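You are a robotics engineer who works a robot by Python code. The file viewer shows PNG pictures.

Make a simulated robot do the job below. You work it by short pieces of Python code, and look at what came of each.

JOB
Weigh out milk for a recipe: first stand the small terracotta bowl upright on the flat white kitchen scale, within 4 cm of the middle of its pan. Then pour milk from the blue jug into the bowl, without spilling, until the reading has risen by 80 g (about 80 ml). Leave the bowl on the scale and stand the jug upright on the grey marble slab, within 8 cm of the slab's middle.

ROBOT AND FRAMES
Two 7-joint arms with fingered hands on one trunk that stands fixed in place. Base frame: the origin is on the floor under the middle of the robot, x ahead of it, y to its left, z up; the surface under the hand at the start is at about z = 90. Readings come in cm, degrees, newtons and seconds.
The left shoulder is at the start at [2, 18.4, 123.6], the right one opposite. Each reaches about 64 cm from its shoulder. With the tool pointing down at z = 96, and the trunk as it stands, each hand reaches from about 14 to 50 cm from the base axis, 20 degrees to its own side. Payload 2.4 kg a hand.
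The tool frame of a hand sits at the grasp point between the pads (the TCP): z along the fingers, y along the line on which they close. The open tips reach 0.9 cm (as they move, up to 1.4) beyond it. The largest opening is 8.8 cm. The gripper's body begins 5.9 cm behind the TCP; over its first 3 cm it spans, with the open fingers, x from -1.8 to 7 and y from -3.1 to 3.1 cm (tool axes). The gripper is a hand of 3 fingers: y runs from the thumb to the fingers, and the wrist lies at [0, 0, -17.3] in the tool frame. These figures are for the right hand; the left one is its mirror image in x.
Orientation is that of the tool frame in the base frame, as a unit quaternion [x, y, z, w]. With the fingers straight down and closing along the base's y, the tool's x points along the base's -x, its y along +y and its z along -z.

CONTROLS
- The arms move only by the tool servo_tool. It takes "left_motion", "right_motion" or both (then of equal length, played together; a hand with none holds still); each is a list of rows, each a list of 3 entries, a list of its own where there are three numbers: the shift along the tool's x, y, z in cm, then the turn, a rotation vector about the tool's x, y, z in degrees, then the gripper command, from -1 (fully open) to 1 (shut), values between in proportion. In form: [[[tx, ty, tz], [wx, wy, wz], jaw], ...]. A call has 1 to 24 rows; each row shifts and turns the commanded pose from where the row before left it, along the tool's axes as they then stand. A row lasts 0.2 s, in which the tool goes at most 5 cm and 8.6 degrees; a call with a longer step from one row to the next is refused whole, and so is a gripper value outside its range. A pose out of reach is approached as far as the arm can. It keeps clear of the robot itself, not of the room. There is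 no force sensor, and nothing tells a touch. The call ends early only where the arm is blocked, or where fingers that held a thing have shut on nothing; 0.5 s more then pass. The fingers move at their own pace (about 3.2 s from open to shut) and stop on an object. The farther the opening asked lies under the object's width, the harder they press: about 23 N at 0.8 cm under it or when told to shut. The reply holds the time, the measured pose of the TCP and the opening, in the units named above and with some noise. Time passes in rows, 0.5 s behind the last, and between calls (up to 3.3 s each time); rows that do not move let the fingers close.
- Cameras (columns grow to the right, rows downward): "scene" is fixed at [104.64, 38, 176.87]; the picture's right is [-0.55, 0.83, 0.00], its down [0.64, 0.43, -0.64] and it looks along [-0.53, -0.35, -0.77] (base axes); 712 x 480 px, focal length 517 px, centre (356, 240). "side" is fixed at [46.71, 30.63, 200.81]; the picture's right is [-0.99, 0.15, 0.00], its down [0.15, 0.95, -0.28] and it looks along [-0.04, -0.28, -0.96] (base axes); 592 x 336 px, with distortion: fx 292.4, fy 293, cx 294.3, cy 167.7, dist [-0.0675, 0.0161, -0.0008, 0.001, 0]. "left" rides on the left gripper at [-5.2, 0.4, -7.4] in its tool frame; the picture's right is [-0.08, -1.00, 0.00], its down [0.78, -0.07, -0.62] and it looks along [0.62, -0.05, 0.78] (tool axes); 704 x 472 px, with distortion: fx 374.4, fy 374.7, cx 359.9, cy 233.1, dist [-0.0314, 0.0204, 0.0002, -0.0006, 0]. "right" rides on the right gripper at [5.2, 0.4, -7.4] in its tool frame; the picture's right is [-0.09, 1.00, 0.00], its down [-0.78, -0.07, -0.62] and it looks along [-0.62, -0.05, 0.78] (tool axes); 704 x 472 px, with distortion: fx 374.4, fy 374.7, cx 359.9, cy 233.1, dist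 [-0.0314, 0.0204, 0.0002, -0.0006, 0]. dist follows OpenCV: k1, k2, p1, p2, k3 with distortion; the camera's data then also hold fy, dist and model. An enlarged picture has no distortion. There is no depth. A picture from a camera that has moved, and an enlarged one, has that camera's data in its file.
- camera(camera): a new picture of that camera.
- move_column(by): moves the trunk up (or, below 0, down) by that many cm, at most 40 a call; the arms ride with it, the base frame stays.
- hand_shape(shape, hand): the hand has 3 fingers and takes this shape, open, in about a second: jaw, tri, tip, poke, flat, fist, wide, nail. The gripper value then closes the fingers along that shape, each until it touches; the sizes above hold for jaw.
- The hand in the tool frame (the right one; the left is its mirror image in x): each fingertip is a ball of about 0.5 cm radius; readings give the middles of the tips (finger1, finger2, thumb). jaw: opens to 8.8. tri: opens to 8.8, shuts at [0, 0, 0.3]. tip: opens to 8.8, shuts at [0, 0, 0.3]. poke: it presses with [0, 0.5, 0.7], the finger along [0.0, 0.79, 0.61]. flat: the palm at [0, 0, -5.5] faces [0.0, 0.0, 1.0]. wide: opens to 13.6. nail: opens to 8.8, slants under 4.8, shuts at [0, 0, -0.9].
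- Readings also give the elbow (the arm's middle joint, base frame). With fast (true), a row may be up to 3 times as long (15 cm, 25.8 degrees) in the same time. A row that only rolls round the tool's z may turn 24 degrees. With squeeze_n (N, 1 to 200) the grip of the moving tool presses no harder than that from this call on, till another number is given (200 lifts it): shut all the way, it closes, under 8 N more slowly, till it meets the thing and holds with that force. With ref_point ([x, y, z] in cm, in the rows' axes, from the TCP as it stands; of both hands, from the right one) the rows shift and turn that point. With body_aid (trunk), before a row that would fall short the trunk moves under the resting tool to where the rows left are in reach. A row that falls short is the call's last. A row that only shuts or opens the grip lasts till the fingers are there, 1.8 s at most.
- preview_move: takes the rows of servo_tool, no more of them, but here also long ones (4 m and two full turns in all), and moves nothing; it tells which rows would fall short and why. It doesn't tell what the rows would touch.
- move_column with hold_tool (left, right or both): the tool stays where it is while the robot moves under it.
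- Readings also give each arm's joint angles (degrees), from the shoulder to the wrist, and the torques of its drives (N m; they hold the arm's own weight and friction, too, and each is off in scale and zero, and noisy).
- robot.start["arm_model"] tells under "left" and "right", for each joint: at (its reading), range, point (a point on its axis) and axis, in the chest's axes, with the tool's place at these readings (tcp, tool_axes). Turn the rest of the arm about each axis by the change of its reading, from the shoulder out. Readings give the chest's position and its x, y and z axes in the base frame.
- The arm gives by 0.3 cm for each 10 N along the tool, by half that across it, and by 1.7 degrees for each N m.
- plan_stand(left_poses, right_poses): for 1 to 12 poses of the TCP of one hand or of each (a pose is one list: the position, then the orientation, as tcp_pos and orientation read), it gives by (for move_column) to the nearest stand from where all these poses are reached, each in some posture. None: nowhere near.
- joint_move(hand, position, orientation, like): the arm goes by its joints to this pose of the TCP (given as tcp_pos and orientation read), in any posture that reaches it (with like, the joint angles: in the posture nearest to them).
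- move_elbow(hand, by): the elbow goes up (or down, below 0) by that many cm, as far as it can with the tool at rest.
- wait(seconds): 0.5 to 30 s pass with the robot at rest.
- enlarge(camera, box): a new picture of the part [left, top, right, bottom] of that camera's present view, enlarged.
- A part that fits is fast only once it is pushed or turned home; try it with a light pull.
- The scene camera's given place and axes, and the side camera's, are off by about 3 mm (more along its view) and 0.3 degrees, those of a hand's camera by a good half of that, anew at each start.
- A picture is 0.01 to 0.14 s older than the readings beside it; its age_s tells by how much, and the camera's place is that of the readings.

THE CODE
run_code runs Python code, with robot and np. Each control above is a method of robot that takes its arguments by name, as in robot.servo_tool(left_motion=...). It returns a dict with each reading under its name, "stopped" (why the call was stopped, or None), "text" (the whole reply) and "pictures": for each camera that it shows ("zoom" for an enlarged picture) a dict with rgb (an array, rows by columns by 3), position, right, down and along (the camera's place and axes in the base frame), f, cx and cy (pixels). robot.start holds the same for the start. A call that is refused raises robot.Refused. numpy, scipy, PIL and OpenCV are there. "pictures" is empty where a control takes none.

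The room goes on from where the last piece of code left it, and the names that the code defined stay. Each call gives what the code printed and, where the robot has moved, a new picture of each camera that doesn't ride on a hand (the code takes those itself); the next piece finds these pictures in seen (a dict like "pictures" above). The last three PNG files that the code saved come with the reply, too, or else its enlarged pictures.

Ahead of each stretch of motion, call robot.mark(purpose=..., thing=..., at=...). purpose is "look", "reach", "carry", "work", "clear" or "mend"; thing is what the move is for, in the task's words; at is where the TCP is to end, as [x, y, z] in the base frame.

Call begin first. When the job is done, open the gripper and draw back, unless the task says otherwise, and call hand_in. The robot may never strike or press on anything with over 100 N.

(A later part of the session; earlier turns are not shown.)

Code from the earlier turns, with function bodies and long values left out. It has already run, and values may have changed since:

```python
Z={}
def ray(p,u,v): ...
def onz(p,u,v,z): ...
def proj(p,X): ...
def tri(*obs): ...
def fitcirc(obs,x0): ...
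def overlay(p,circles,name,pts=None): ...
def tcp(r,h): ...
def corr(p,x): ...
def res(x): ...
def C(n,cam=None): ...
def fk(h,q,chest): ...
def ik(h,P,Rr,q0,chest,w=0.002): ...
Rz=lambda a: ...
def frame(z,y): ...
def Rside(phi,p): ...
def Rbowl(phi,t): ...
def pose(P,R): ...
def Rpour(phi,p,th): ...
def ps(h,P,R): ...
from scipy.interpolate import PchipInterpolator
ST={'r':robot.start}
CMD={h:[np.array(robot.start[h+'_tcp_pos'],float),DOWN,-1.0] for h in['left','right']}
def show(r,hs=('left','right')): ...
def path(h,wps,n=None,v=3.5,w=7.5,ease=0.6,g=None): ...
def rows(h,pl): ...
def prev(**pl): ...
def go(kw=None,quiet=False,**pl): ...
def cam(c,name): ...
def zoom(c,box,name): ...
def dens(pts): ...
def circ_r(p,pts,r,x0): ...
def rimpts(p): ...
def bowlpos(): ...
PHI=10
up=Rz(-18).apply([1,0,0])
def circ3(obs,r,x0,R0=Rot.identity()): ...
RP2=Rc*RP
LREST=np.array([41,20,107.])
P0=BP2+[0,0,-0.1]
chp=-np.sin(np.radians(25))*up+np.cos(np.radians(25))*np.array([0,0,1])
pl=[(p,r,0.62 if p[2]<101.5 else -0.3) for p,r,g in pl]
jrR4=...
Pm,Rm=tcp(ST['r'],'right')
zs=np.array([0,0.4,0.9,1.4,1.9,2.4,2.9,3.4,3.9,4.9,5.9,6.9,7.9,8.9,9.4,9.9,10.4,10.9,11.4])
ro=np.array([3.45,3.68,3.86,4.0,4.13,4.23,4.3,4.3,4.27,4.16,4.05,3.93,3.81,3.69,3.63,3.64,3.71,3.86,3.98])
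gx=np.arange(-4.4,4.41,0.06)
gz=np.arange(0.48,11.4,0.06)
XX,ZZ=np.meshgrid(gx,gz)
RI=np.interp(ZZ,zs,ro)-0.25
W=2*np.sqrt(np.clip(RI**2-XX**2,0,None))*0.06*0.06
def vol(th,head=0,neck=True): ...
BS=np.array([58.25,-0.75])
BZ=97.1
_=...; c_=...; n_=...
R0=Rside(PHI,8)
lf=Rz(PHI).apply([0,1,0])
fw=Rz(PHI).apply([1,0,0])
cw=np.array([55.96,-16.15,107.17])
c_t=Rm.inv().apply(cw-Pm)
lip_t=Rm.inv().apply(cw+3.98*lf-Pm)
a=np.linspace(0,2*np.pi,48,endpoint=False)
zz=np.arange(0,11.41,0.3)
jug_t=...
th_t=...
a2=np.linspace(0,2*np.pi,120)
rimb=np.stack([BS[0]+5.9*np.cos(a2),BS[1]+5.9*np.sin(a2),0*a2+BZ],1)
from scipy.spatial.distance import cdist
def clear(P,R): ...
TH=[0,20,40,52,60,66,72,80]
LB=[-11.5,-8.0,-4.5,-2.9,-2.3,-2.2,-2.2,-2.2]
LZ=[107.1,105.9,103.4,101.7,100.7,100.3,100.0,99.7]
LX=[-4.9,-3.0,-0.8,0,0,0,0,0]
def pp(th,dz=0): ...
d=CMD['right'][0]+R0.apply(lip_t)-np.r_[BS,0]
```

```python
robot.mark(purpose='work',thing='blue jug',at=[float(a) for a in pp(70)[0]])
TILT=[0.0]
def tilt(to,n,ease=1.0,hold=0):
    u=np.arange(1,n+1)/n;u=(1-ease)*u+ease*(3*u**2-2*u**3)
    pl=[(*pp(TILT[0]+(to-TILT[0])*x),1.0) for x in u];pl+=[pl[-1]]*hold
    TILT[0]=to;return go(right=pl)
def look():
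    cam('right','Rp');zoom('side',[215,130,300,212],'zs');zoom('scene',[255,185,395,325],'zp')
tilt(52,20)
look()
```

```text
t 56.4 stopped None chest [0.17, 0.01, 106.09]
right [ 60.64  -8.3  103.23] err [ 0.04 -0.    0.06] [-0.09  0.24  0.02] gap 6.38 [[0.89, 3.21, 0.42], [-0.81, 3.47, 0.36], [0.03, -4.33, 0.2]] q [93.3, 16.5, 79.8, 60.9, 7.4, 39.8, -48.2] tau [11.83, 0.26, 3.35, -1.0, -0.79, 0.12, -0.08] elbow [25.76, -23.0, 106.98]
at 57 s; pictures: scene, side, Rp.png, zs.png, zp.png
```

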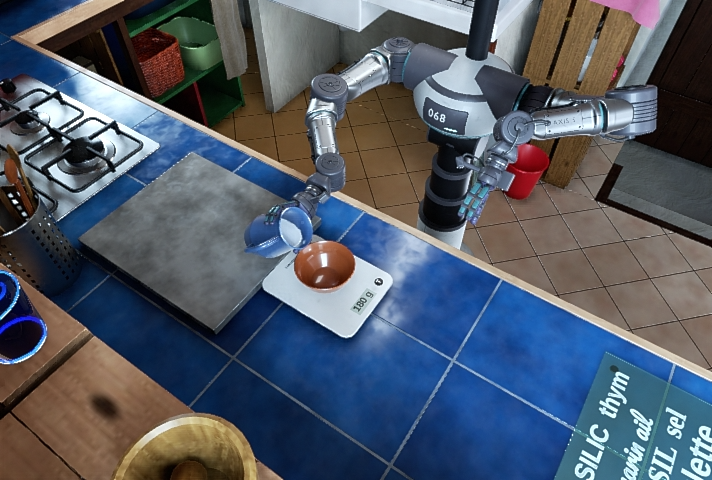

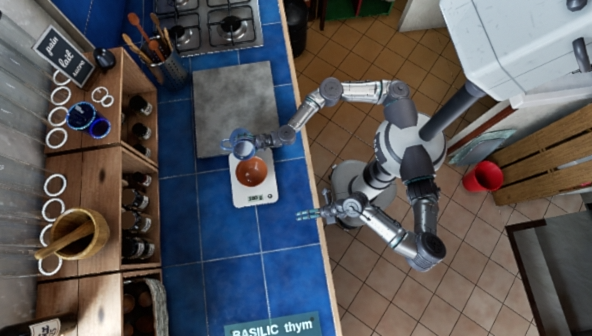

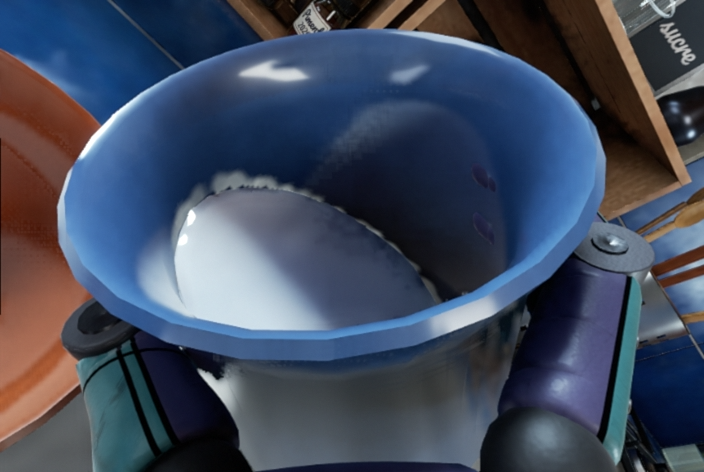

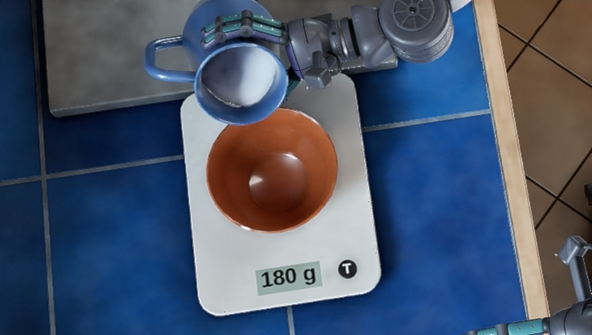

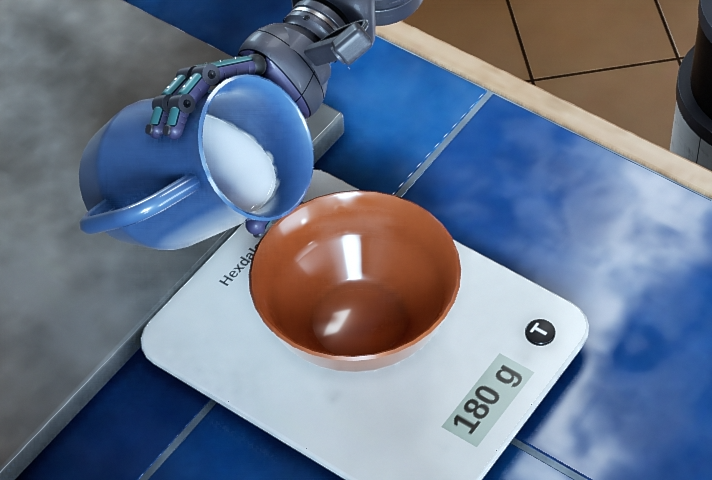

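```python
Pm,Rm=tcp(ST['r'],'right');Rj=Rm*R0.inv()
o1=(Z['Rp'],[(57,220),(80,152),(145,90),(245,44),(350,29),(450,38),(535,68),(586,110),(606,175),(591,228),(535,287),(430,342),(320,361),(205,352),(112,305),(70,263)])
o2=(C('zp'),[(199,130),(208,93),(240,75),(280,86),(307,122),(314,165),(302,202),(268,220),(228,206),(205,170)]);o3=(C('zs'),[(194,85),(208,54),(242,42),(275,54),(289,82),(276,112),(242,125),(208,113)])
for obs in ([o1],[o2,o3]):
    c_,n_,e_=circ3(obs,3.98,Pm+Rm.apply(c_t),Rj);dn=np.array([0,0,-1])+n_*n_[2];dn/=np.linalg.norm(dn)
    print(c_,n_,e_,'tilt',np.degrees(np.arccos(n_[2])),'lip',c_+3.98*dn,'from bowl middle',(c_+3.98*dn)[:2]-BS)
```

```text
[ 58.97  -5.86 104.93] [-0.15  0.76  0.64] 0.029970113707393425 tilt 50.428334963276185 lip [ 58.46  -3.37 101.86] from bowl middle [ 0.21 -2.62]
[ 59.06  -6.04 105.2 ] [-0.14  0.75  0.65] 0.11644456465053002 tilt 49.6840199953301 lip [ 58.6   -3.5  102.16] from bowl middle [ 0.35 -2.75]
at 57 s; pictures: none, as the robot has not moved
```

```python
tilt(65,15)
look()
```

```text
t 60.3 stopped None chest [0.17, 0.01, 106.09]
right [ 60.4   -7.09 102.83] err [-0.    0.07 -0.07] [0.03 0.13 0.02] gap 6.35 [[0.89, 3.21, 0.42], [-0.81, 3.47, 0.36], [0.03, -4.33, 0.2]] q [94.7, 13.7, 74.6, 60.4, 5.2, 42.4, -53.9] tau [11.71, 0.39, 3.46, -0.88, -0.73, 0.27, -0.17] elbow [25.6, -21.94, 107.41]
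at 63 s; pictures: scene, side, Rp.png, zs.png, zp.png
```

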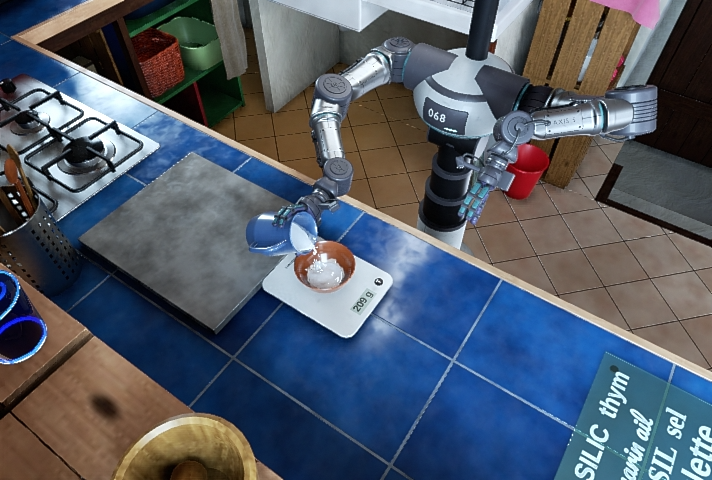

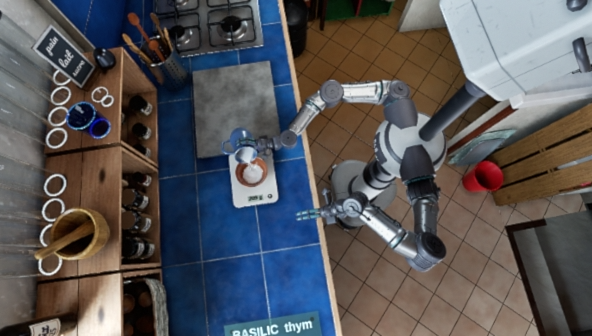

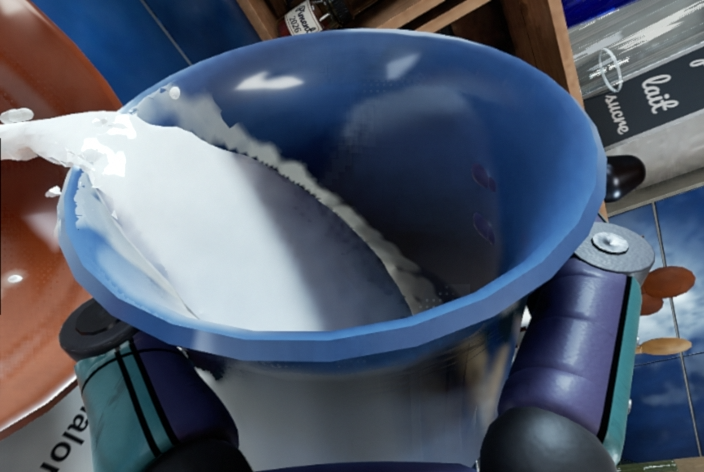

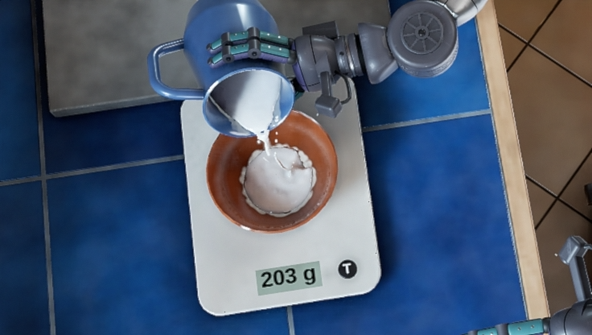

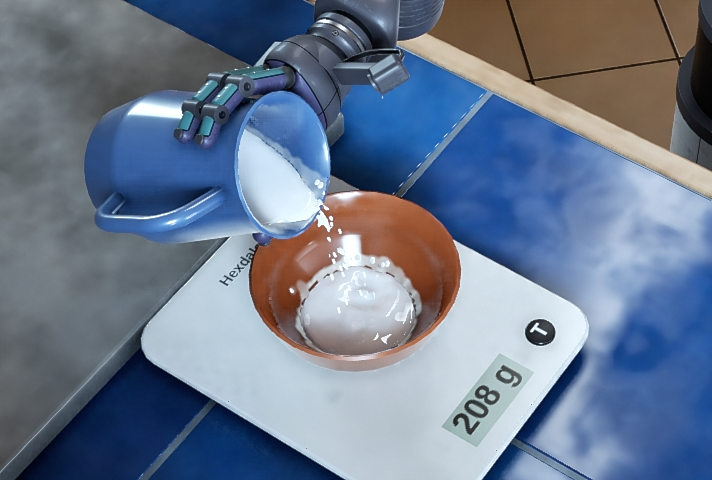

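```python
tilt(69,9)
look()
```

```text
t 68.5 stopped None chest [0.18, 0.01, 106.09]
right [ 60.49  -6.97 103.05] err [0.12 0.   0.06] [ 0.22  0.08 -0.13] gap 6.35 [[0.89, 3.21, 0.42], [-0.81, 3.47, 0.36], [0.03, -4.33, 0.2]] q [95.4, 12.8, 73.0, 59.7, 5.2, 42.7, -56.0] tau [11.41, 0.45, 3.52, -0.94, -0.75, 0.23, -0.13] elbow [25.57, -21.39, 107.64]
at 71 s; pictures: scene, side, Rp.png, zs.png, zp.png
```

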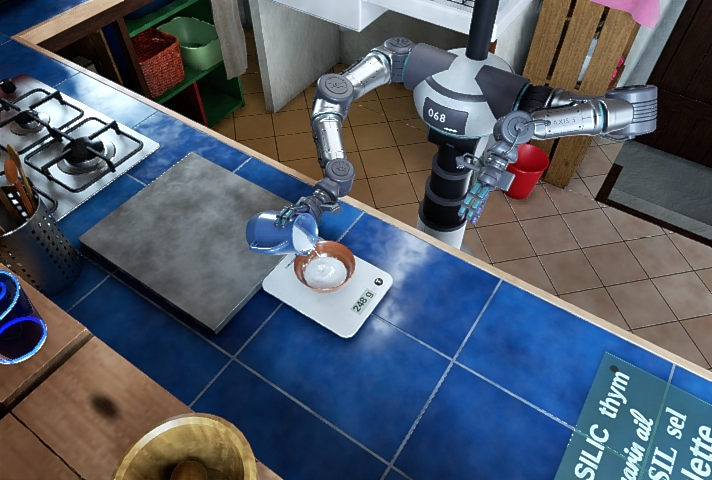

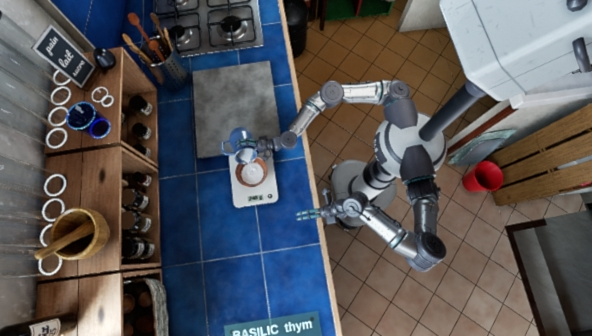

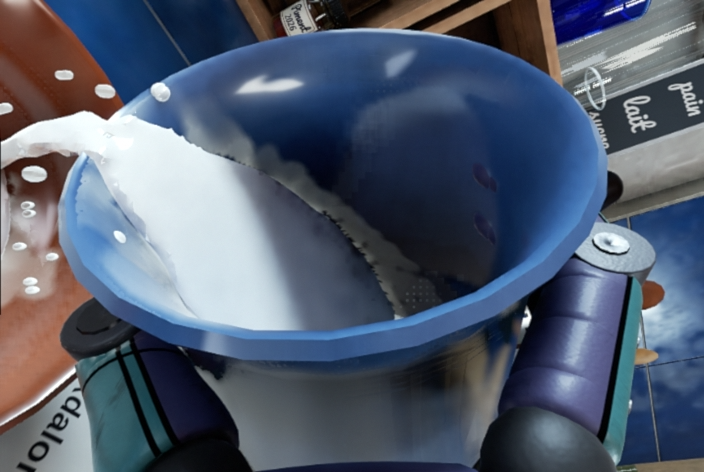

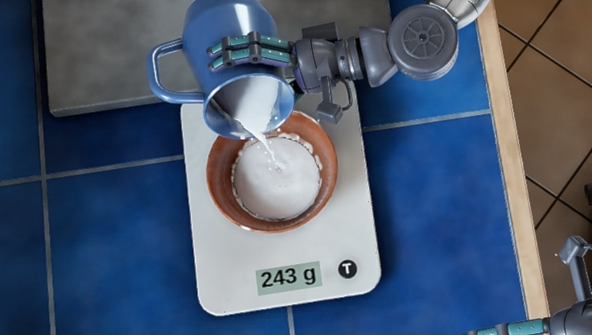

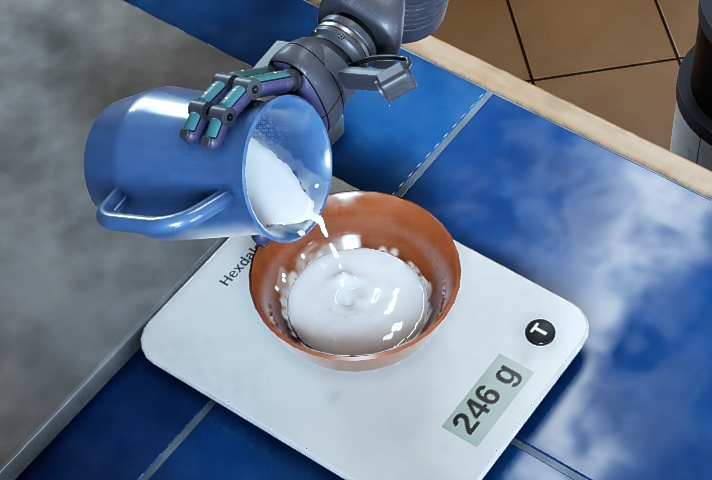

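```python
zoom('scene',[255,185,395,325],'zp')
```

```text
at 75 s; pictures: zp.png
```

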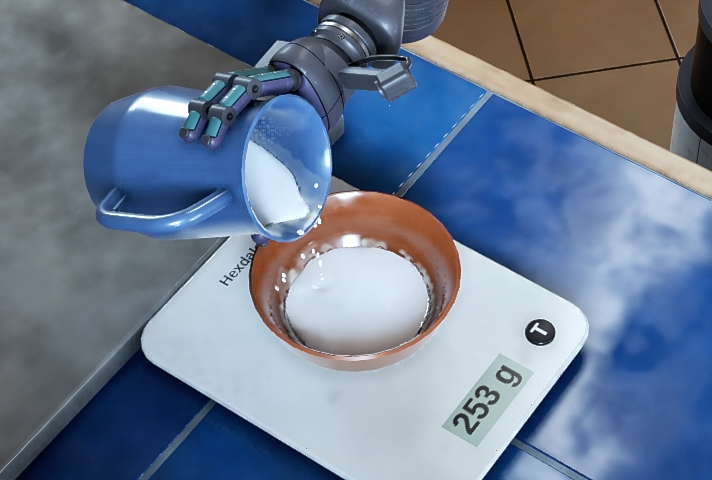

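```python
tilt(69.7,2)
zoom('scene',[255,185,395,325],'zp')
```

```text
t 79.3 stopped None chest [0.17, 0.02, 106.09]
right [ 60.4   -6.98 102.98] err [ 0.04 -0.04 -0.03] [0.12 0.01 0.21] gap 6.36 [[0.82, 3.4, 0.44], [-0.84, 3.54, 0.33], [0.01, -4.22, 0.18]] q [95.6, 12.7, 72.6, 59.7, 5.0, 42.9, -56.4] tau [11.33, 0.01, 3.29, -0.72, -0.73, 0.26, -0.16] elbow [25.97, -21.2, 107.5]
at 80 s; pictures: scene, side, zp.png
```

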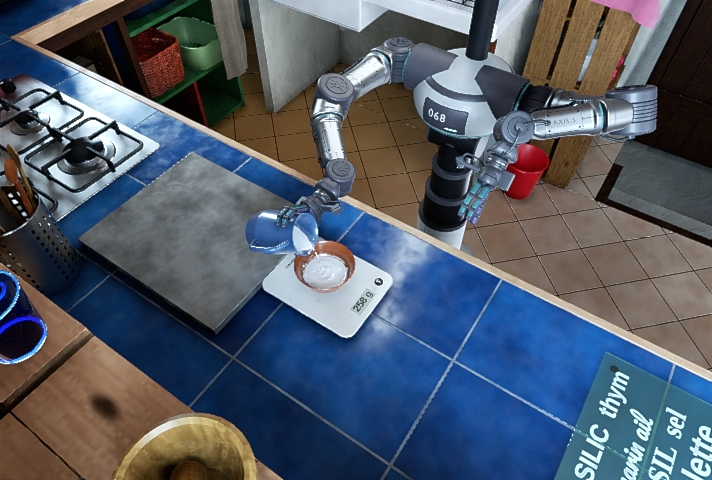

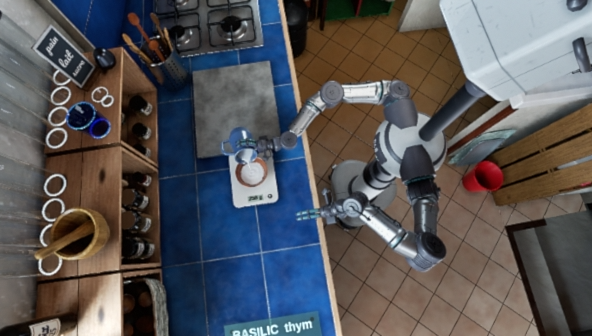

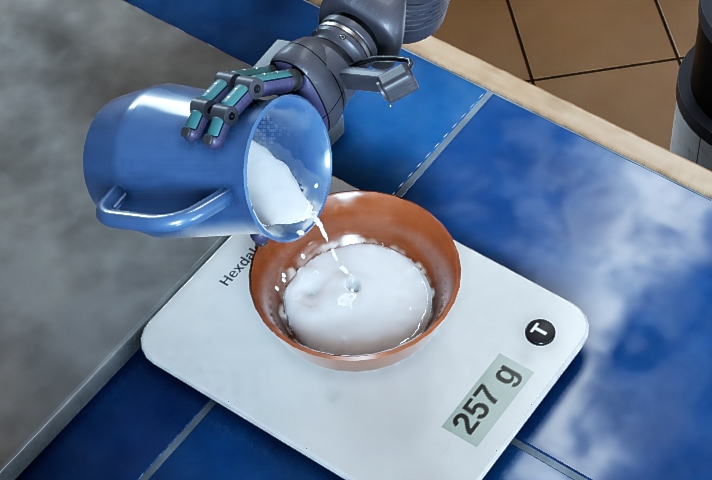

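```python
pl=[(*pp(th),1.0) for th in [67.5,64.5,61,57.5,54.5,52.5,52]];TILT[0]=52
go(right=pl)
look()
```

```text
t 86.0 stopped None chest [0.18, 0.01, 106.09]
right [ 60.73  -8.42 103.11] err [ 0.13 -0.12 -0.06] [-0.02  0.28  0.09] gap 6.35 [[0.82, 3.4, 0.44], [-0.84, 3.54, 0.33], [0.02, -4.22, 0.26]] q [94.0, 15.8, 78.1, 59.9, 7.9, 39.3, -46.9] tau [11.26, 0.11, 3.39, -0.42, -0.6, 0.16, -0.15] elbow [25.82, -22.56, 107.07]
at 86 s; pictures: scene, side, Rp.png, zs.png, zp.png
```

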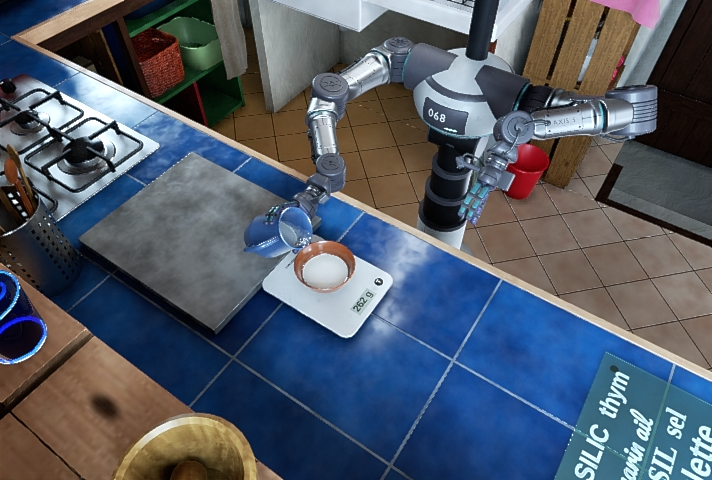

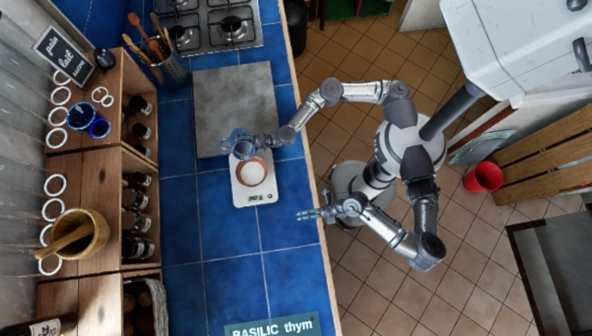

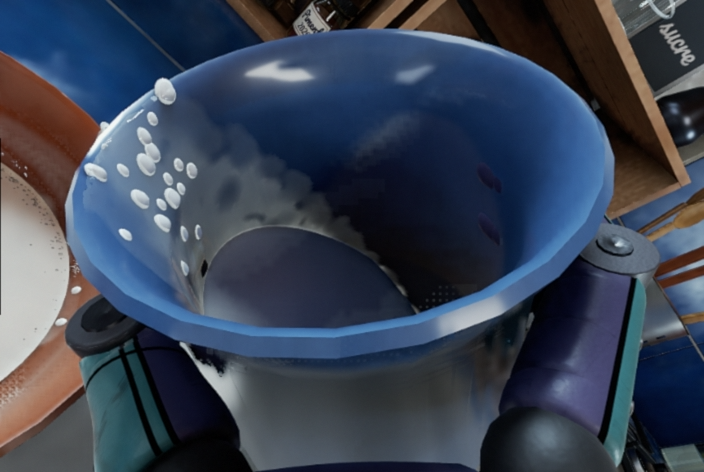

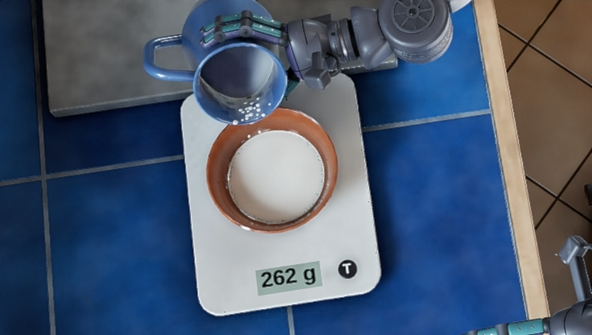

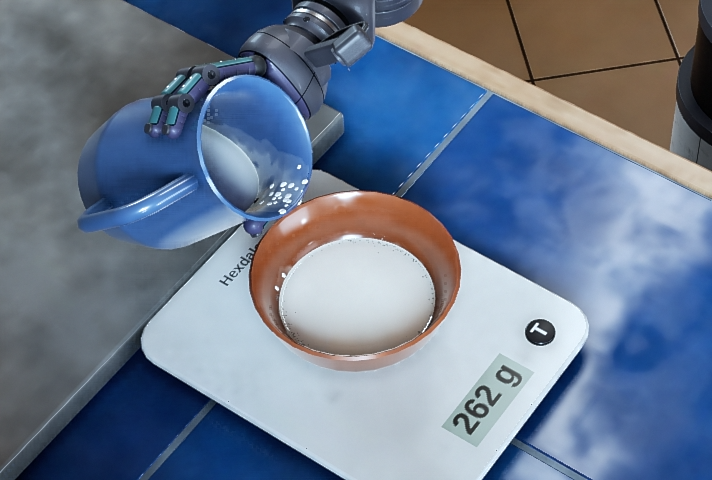

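```python
JF=np.array([61.8,-31.1,100.3]);RF=Rside(-8,8)
robot.mark(purpose='carry',thing='blue jug',at=list(JF))
pl=path('right',[pp(40,0.2),(np.array([60.0,-14,104.7]),Rpour(7,8,20)),(np.array([60.8,-22,104.0]),Rpour(1,8,3)),(JF+[0,0,1.6],RF)],n=22,v=1.3,w=3.5,ease=0.9)
print([tuple(map(float,clear(p,r)[:3])) for p,r,g in pl])
prev(right=pl+[(JF,RF,1.0)])
go(right=pl)
cam('right','R5');zoom('side',[195,75,290,145],'z32');zoom('scene',[140,140,270,265],'z31')
```

```text
[(1.72, 2.02, 2.92), (1.9, 2.21, 2.93), (2.13, 2.49, 2.96), (2.45, 2.85, 2.99), (2.82, 3.27, 3.02), (3.21, 3.76, 3.04), (3.63, 4.34, 3.11), (4.09, 5.0, 3.21), (4.64, 5.74, 3.31), (5.44, 6.59, 3.36), (6.73, 7.73, 3.34), (8.32, 9.19, 3.29), (9.97, 10.83, 3.24), (11.5, 12.4, 3.18), (13.11, 13.77, 2.94), (14.61, 15.09, 2.65), (15.99, 16.3, 2.34), (17.19, 17.39, 2.04), (18.2, 18.29, 1.77), (18.99, 18.99, 1.54), (19.53, 19.47, 1.38), (19.8, 19.71, 1.3)]
every row is in reach
right fingertips at the last pose, as now bent (base frame): [[61.9, -34.5, 101.1], [61.7, -34.6, 99.5], [62.8, -27.0, 100.3]]
t 90.8 stopped None chest [0.17, -0.01, 106.09]
right [ 61.86 -31.24 101.85] err [ 0.06 -0.14 -0.05] [-0.23  0.07  0.05] gap 6.4 [[0.76, 3.41, 0.24], [-0.81, 3.65, 0.28], [0.0, -4.05, 0.34]] q [85.7, 36.6, 94.9, 48.0, 17.6, 20.5, -20.5] tau [10.33, 0.5, 3.12, 0.17, -0.32, -0.39, 0.02] elbow [22.67, -30.33, 104.64]
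at 91 s; pictures: scene, side, R5.png, z32.png, z31.png
```

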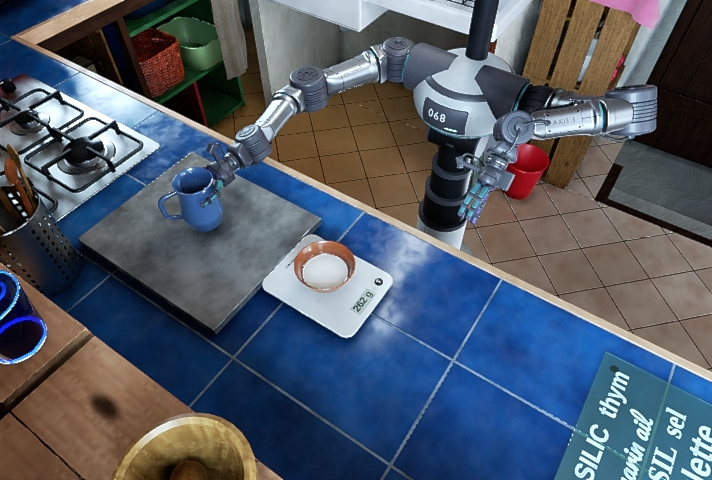

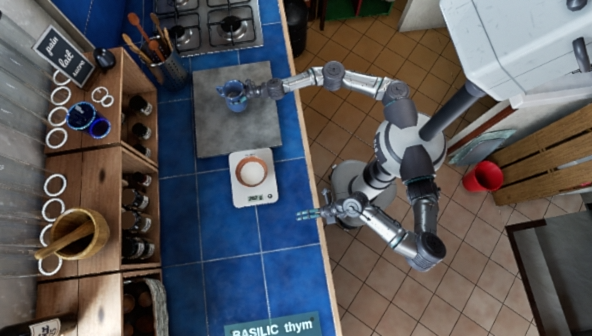

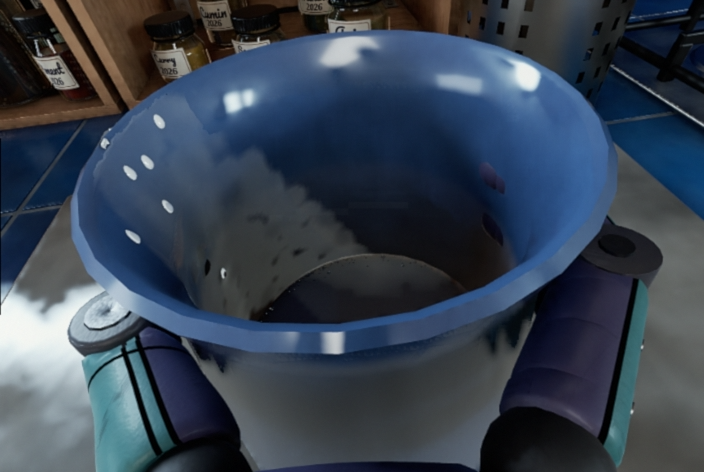

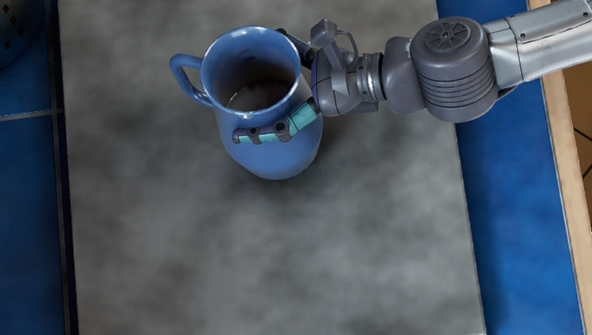

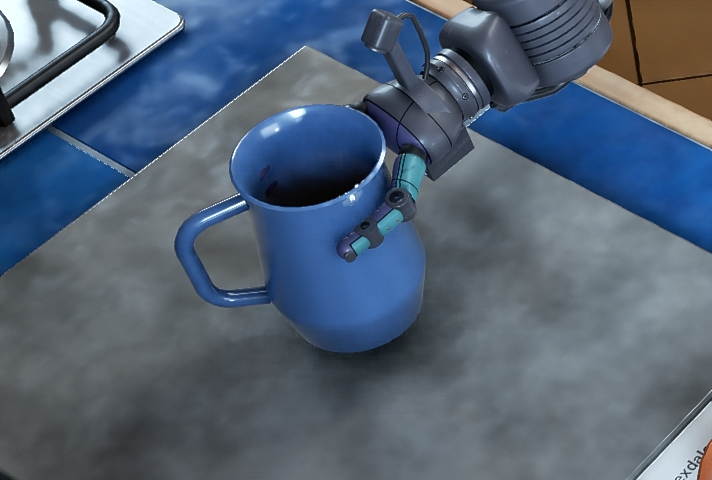

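```python
go(right=path('right',[(JF+[0,0,-0.15],RF)],n=5,ease=1))
cam('right','R6');zoom('scene',[140,140,270,265],'z31')
```

```text
t 92.1 stopped None chest [-0.12, -0.05, 106.02]
right [ 61.88 -31.14 100.42] err [ 0.08 -0.04  0.27] [-0.22 -0.02  0.21] gap 6.41 [[0.76, 3.41, 0.24], [-0.81, 3.65, 0.28], [0.0, -4.05, 0.34]] q [82.8, 35.9, 97.2, 46.9, 12.3, 19.5, -17.2] tau [6.5, -0.2, 1.16, 0.62, 0.22, -0.13, -0.01] elbow [23.01, -30.42, 103.74]
at 92 s; pictures: scene, side, R6.png, z31.png
```

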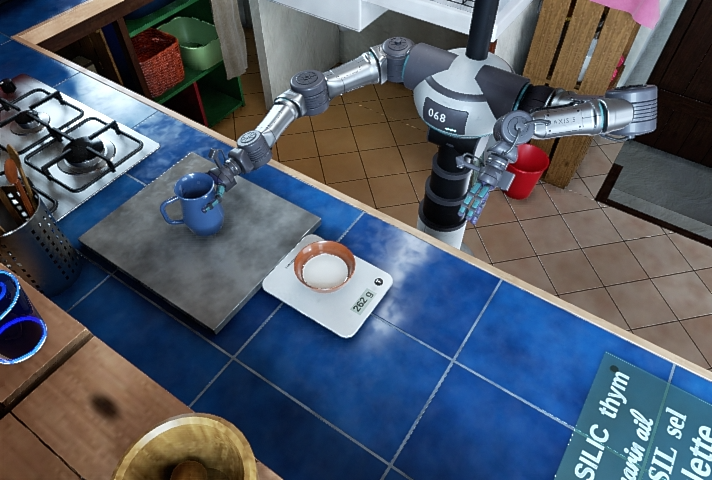

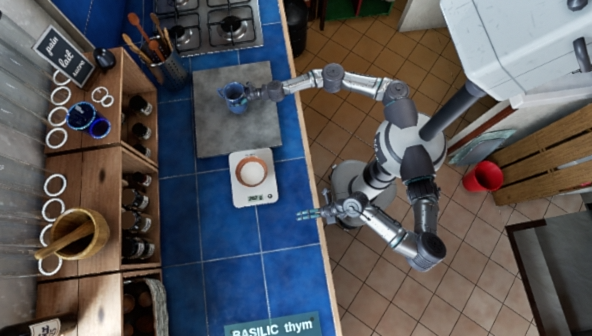

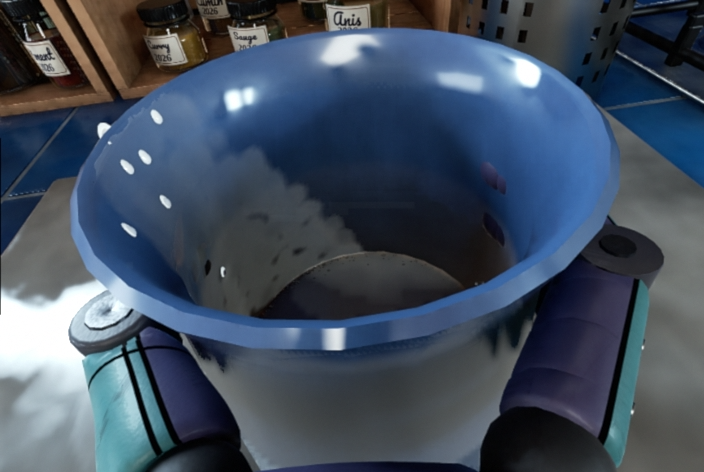

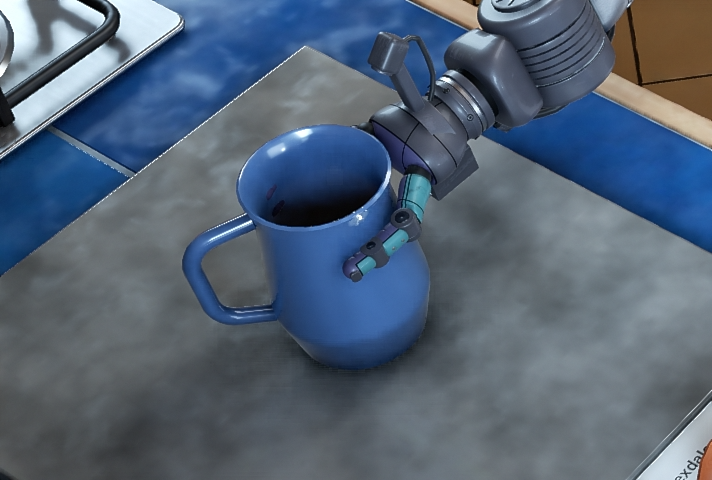

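```python
uf=Rz(-8).apply([1,0,0]);RREST=JF-15*uf+[0,0,5]
robot.mark(purpose='clear',thing='blue jug',at=list(RREST))
r=go(right=[(CMD['right'][0],RF,-0.7)])
if r['right_finger_gap']>10.5:
    go(right=path('right',[(JF-6*uf+[0,0,0.8],RF),(RREST,RF)],n=9,ease=1,g=-1.0))
zoom('side',[180,50,300,215],'z33');zoom('scene',[140,140,270,265],'z31');zoom('scene',[250,210,410,350],'z34')
```

```text
t 94.1 stopped None chest [-0.11, -0.05, 106.01]
right [ 61.87 -31.   100.22] err [0.07 0.1  0.07] [-0.21  0.14  0.21] gap 11.81 [[0.79, 6.35, -0.52], [-0.83, 6.28, -0.59], [0.0, -6.36, -0.68]] q [82.5, 36.0, 97.3, 47.3, 11.9, 19.8, -16.9] tau [8.29, 0.3, 2.15, 0.17, -0.09, -0.09, -0.01] elbow [22.74, -30.21, 103.77]
t 96.5 stopped None chest [0.03, 0.09, 105.88]
right [ 46.94 -29.07 105.36] err [-0.01 -0.06  0.06] [-0.23  0.07  0.05] gap 13.58 [[0.78, 7.31, -1.43], [-0.68, 7.25, -1.39], [-0.05, -7.23, -1.39]] q [82.5, 70.6, 103.3, 115.1, 15.3, 54.1, -14.5] tau [4.81, 0.03, 3.25, -0.25, -0.24, -0.13, 0.0] elbow [12.4, -40.18, 105.14]
at 96 s; pictures: scene, side, z33.png, z31.png, z34.png
```

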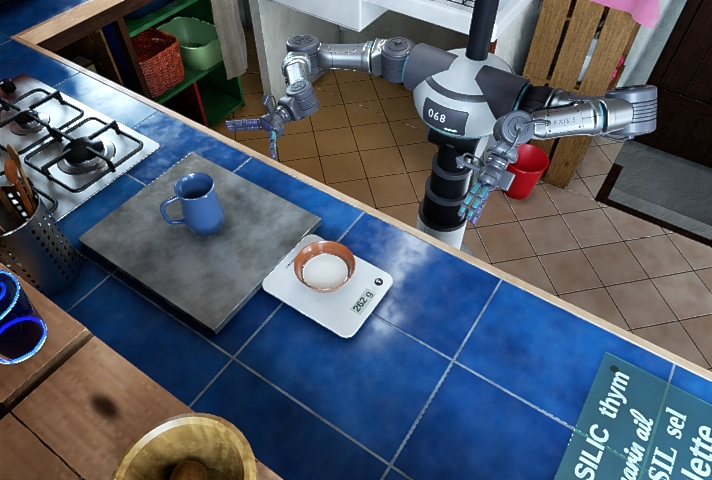

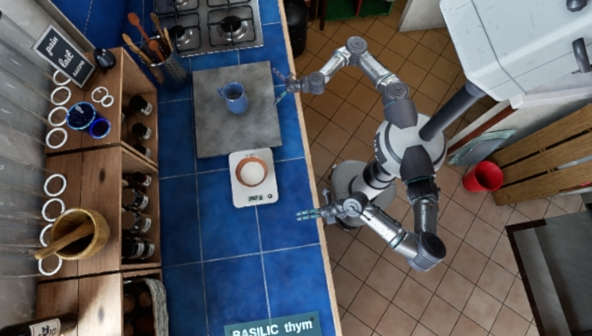

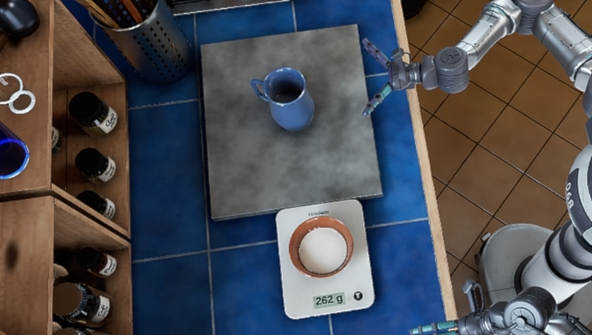

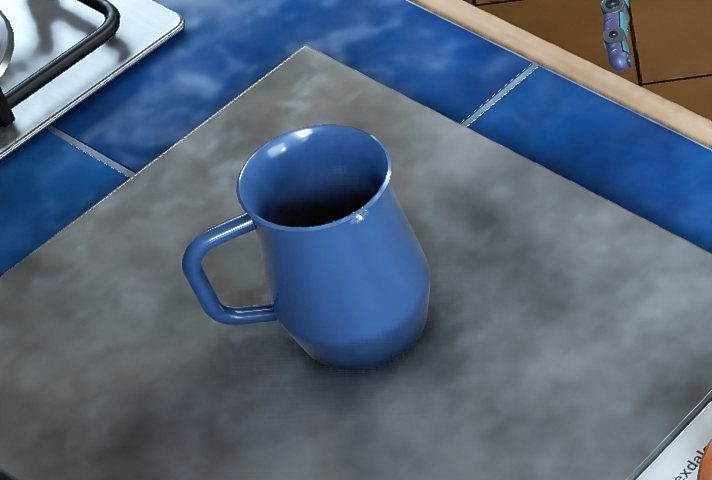

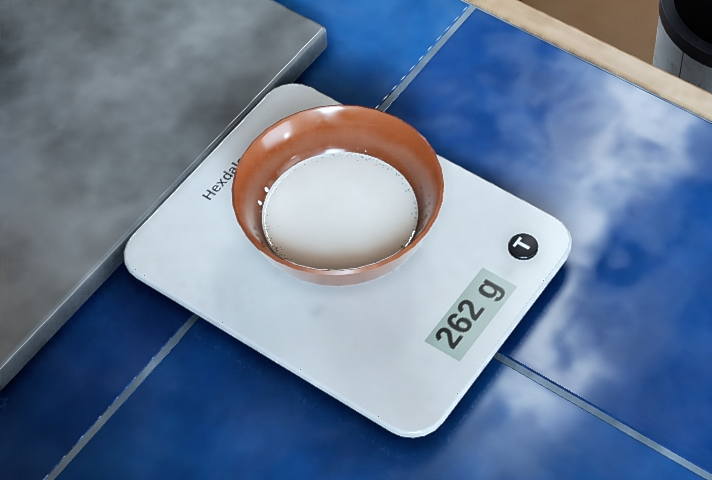

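```python
j=tri((C('z31'),314,178),(C('z33'),285,86))[0];b=tri((C('z34'),338,187),(C('z33'),321,246))[0]
print('jug',j,np.linalg.norm(j[:2]-[62.4,-31.3]),'bowl',b,np.linalg.norm(b[:2]-[58.4,0]))
```

```text
jug [ 60.71 -30.95 103.62] 1.7258621034138253 bowl [58.23 -0.73 96.98] 0.7495331880577407
at 96 s; pictures: none, as the robot has not moved
```

Request:
hand_in()

```text
Handed in.
```

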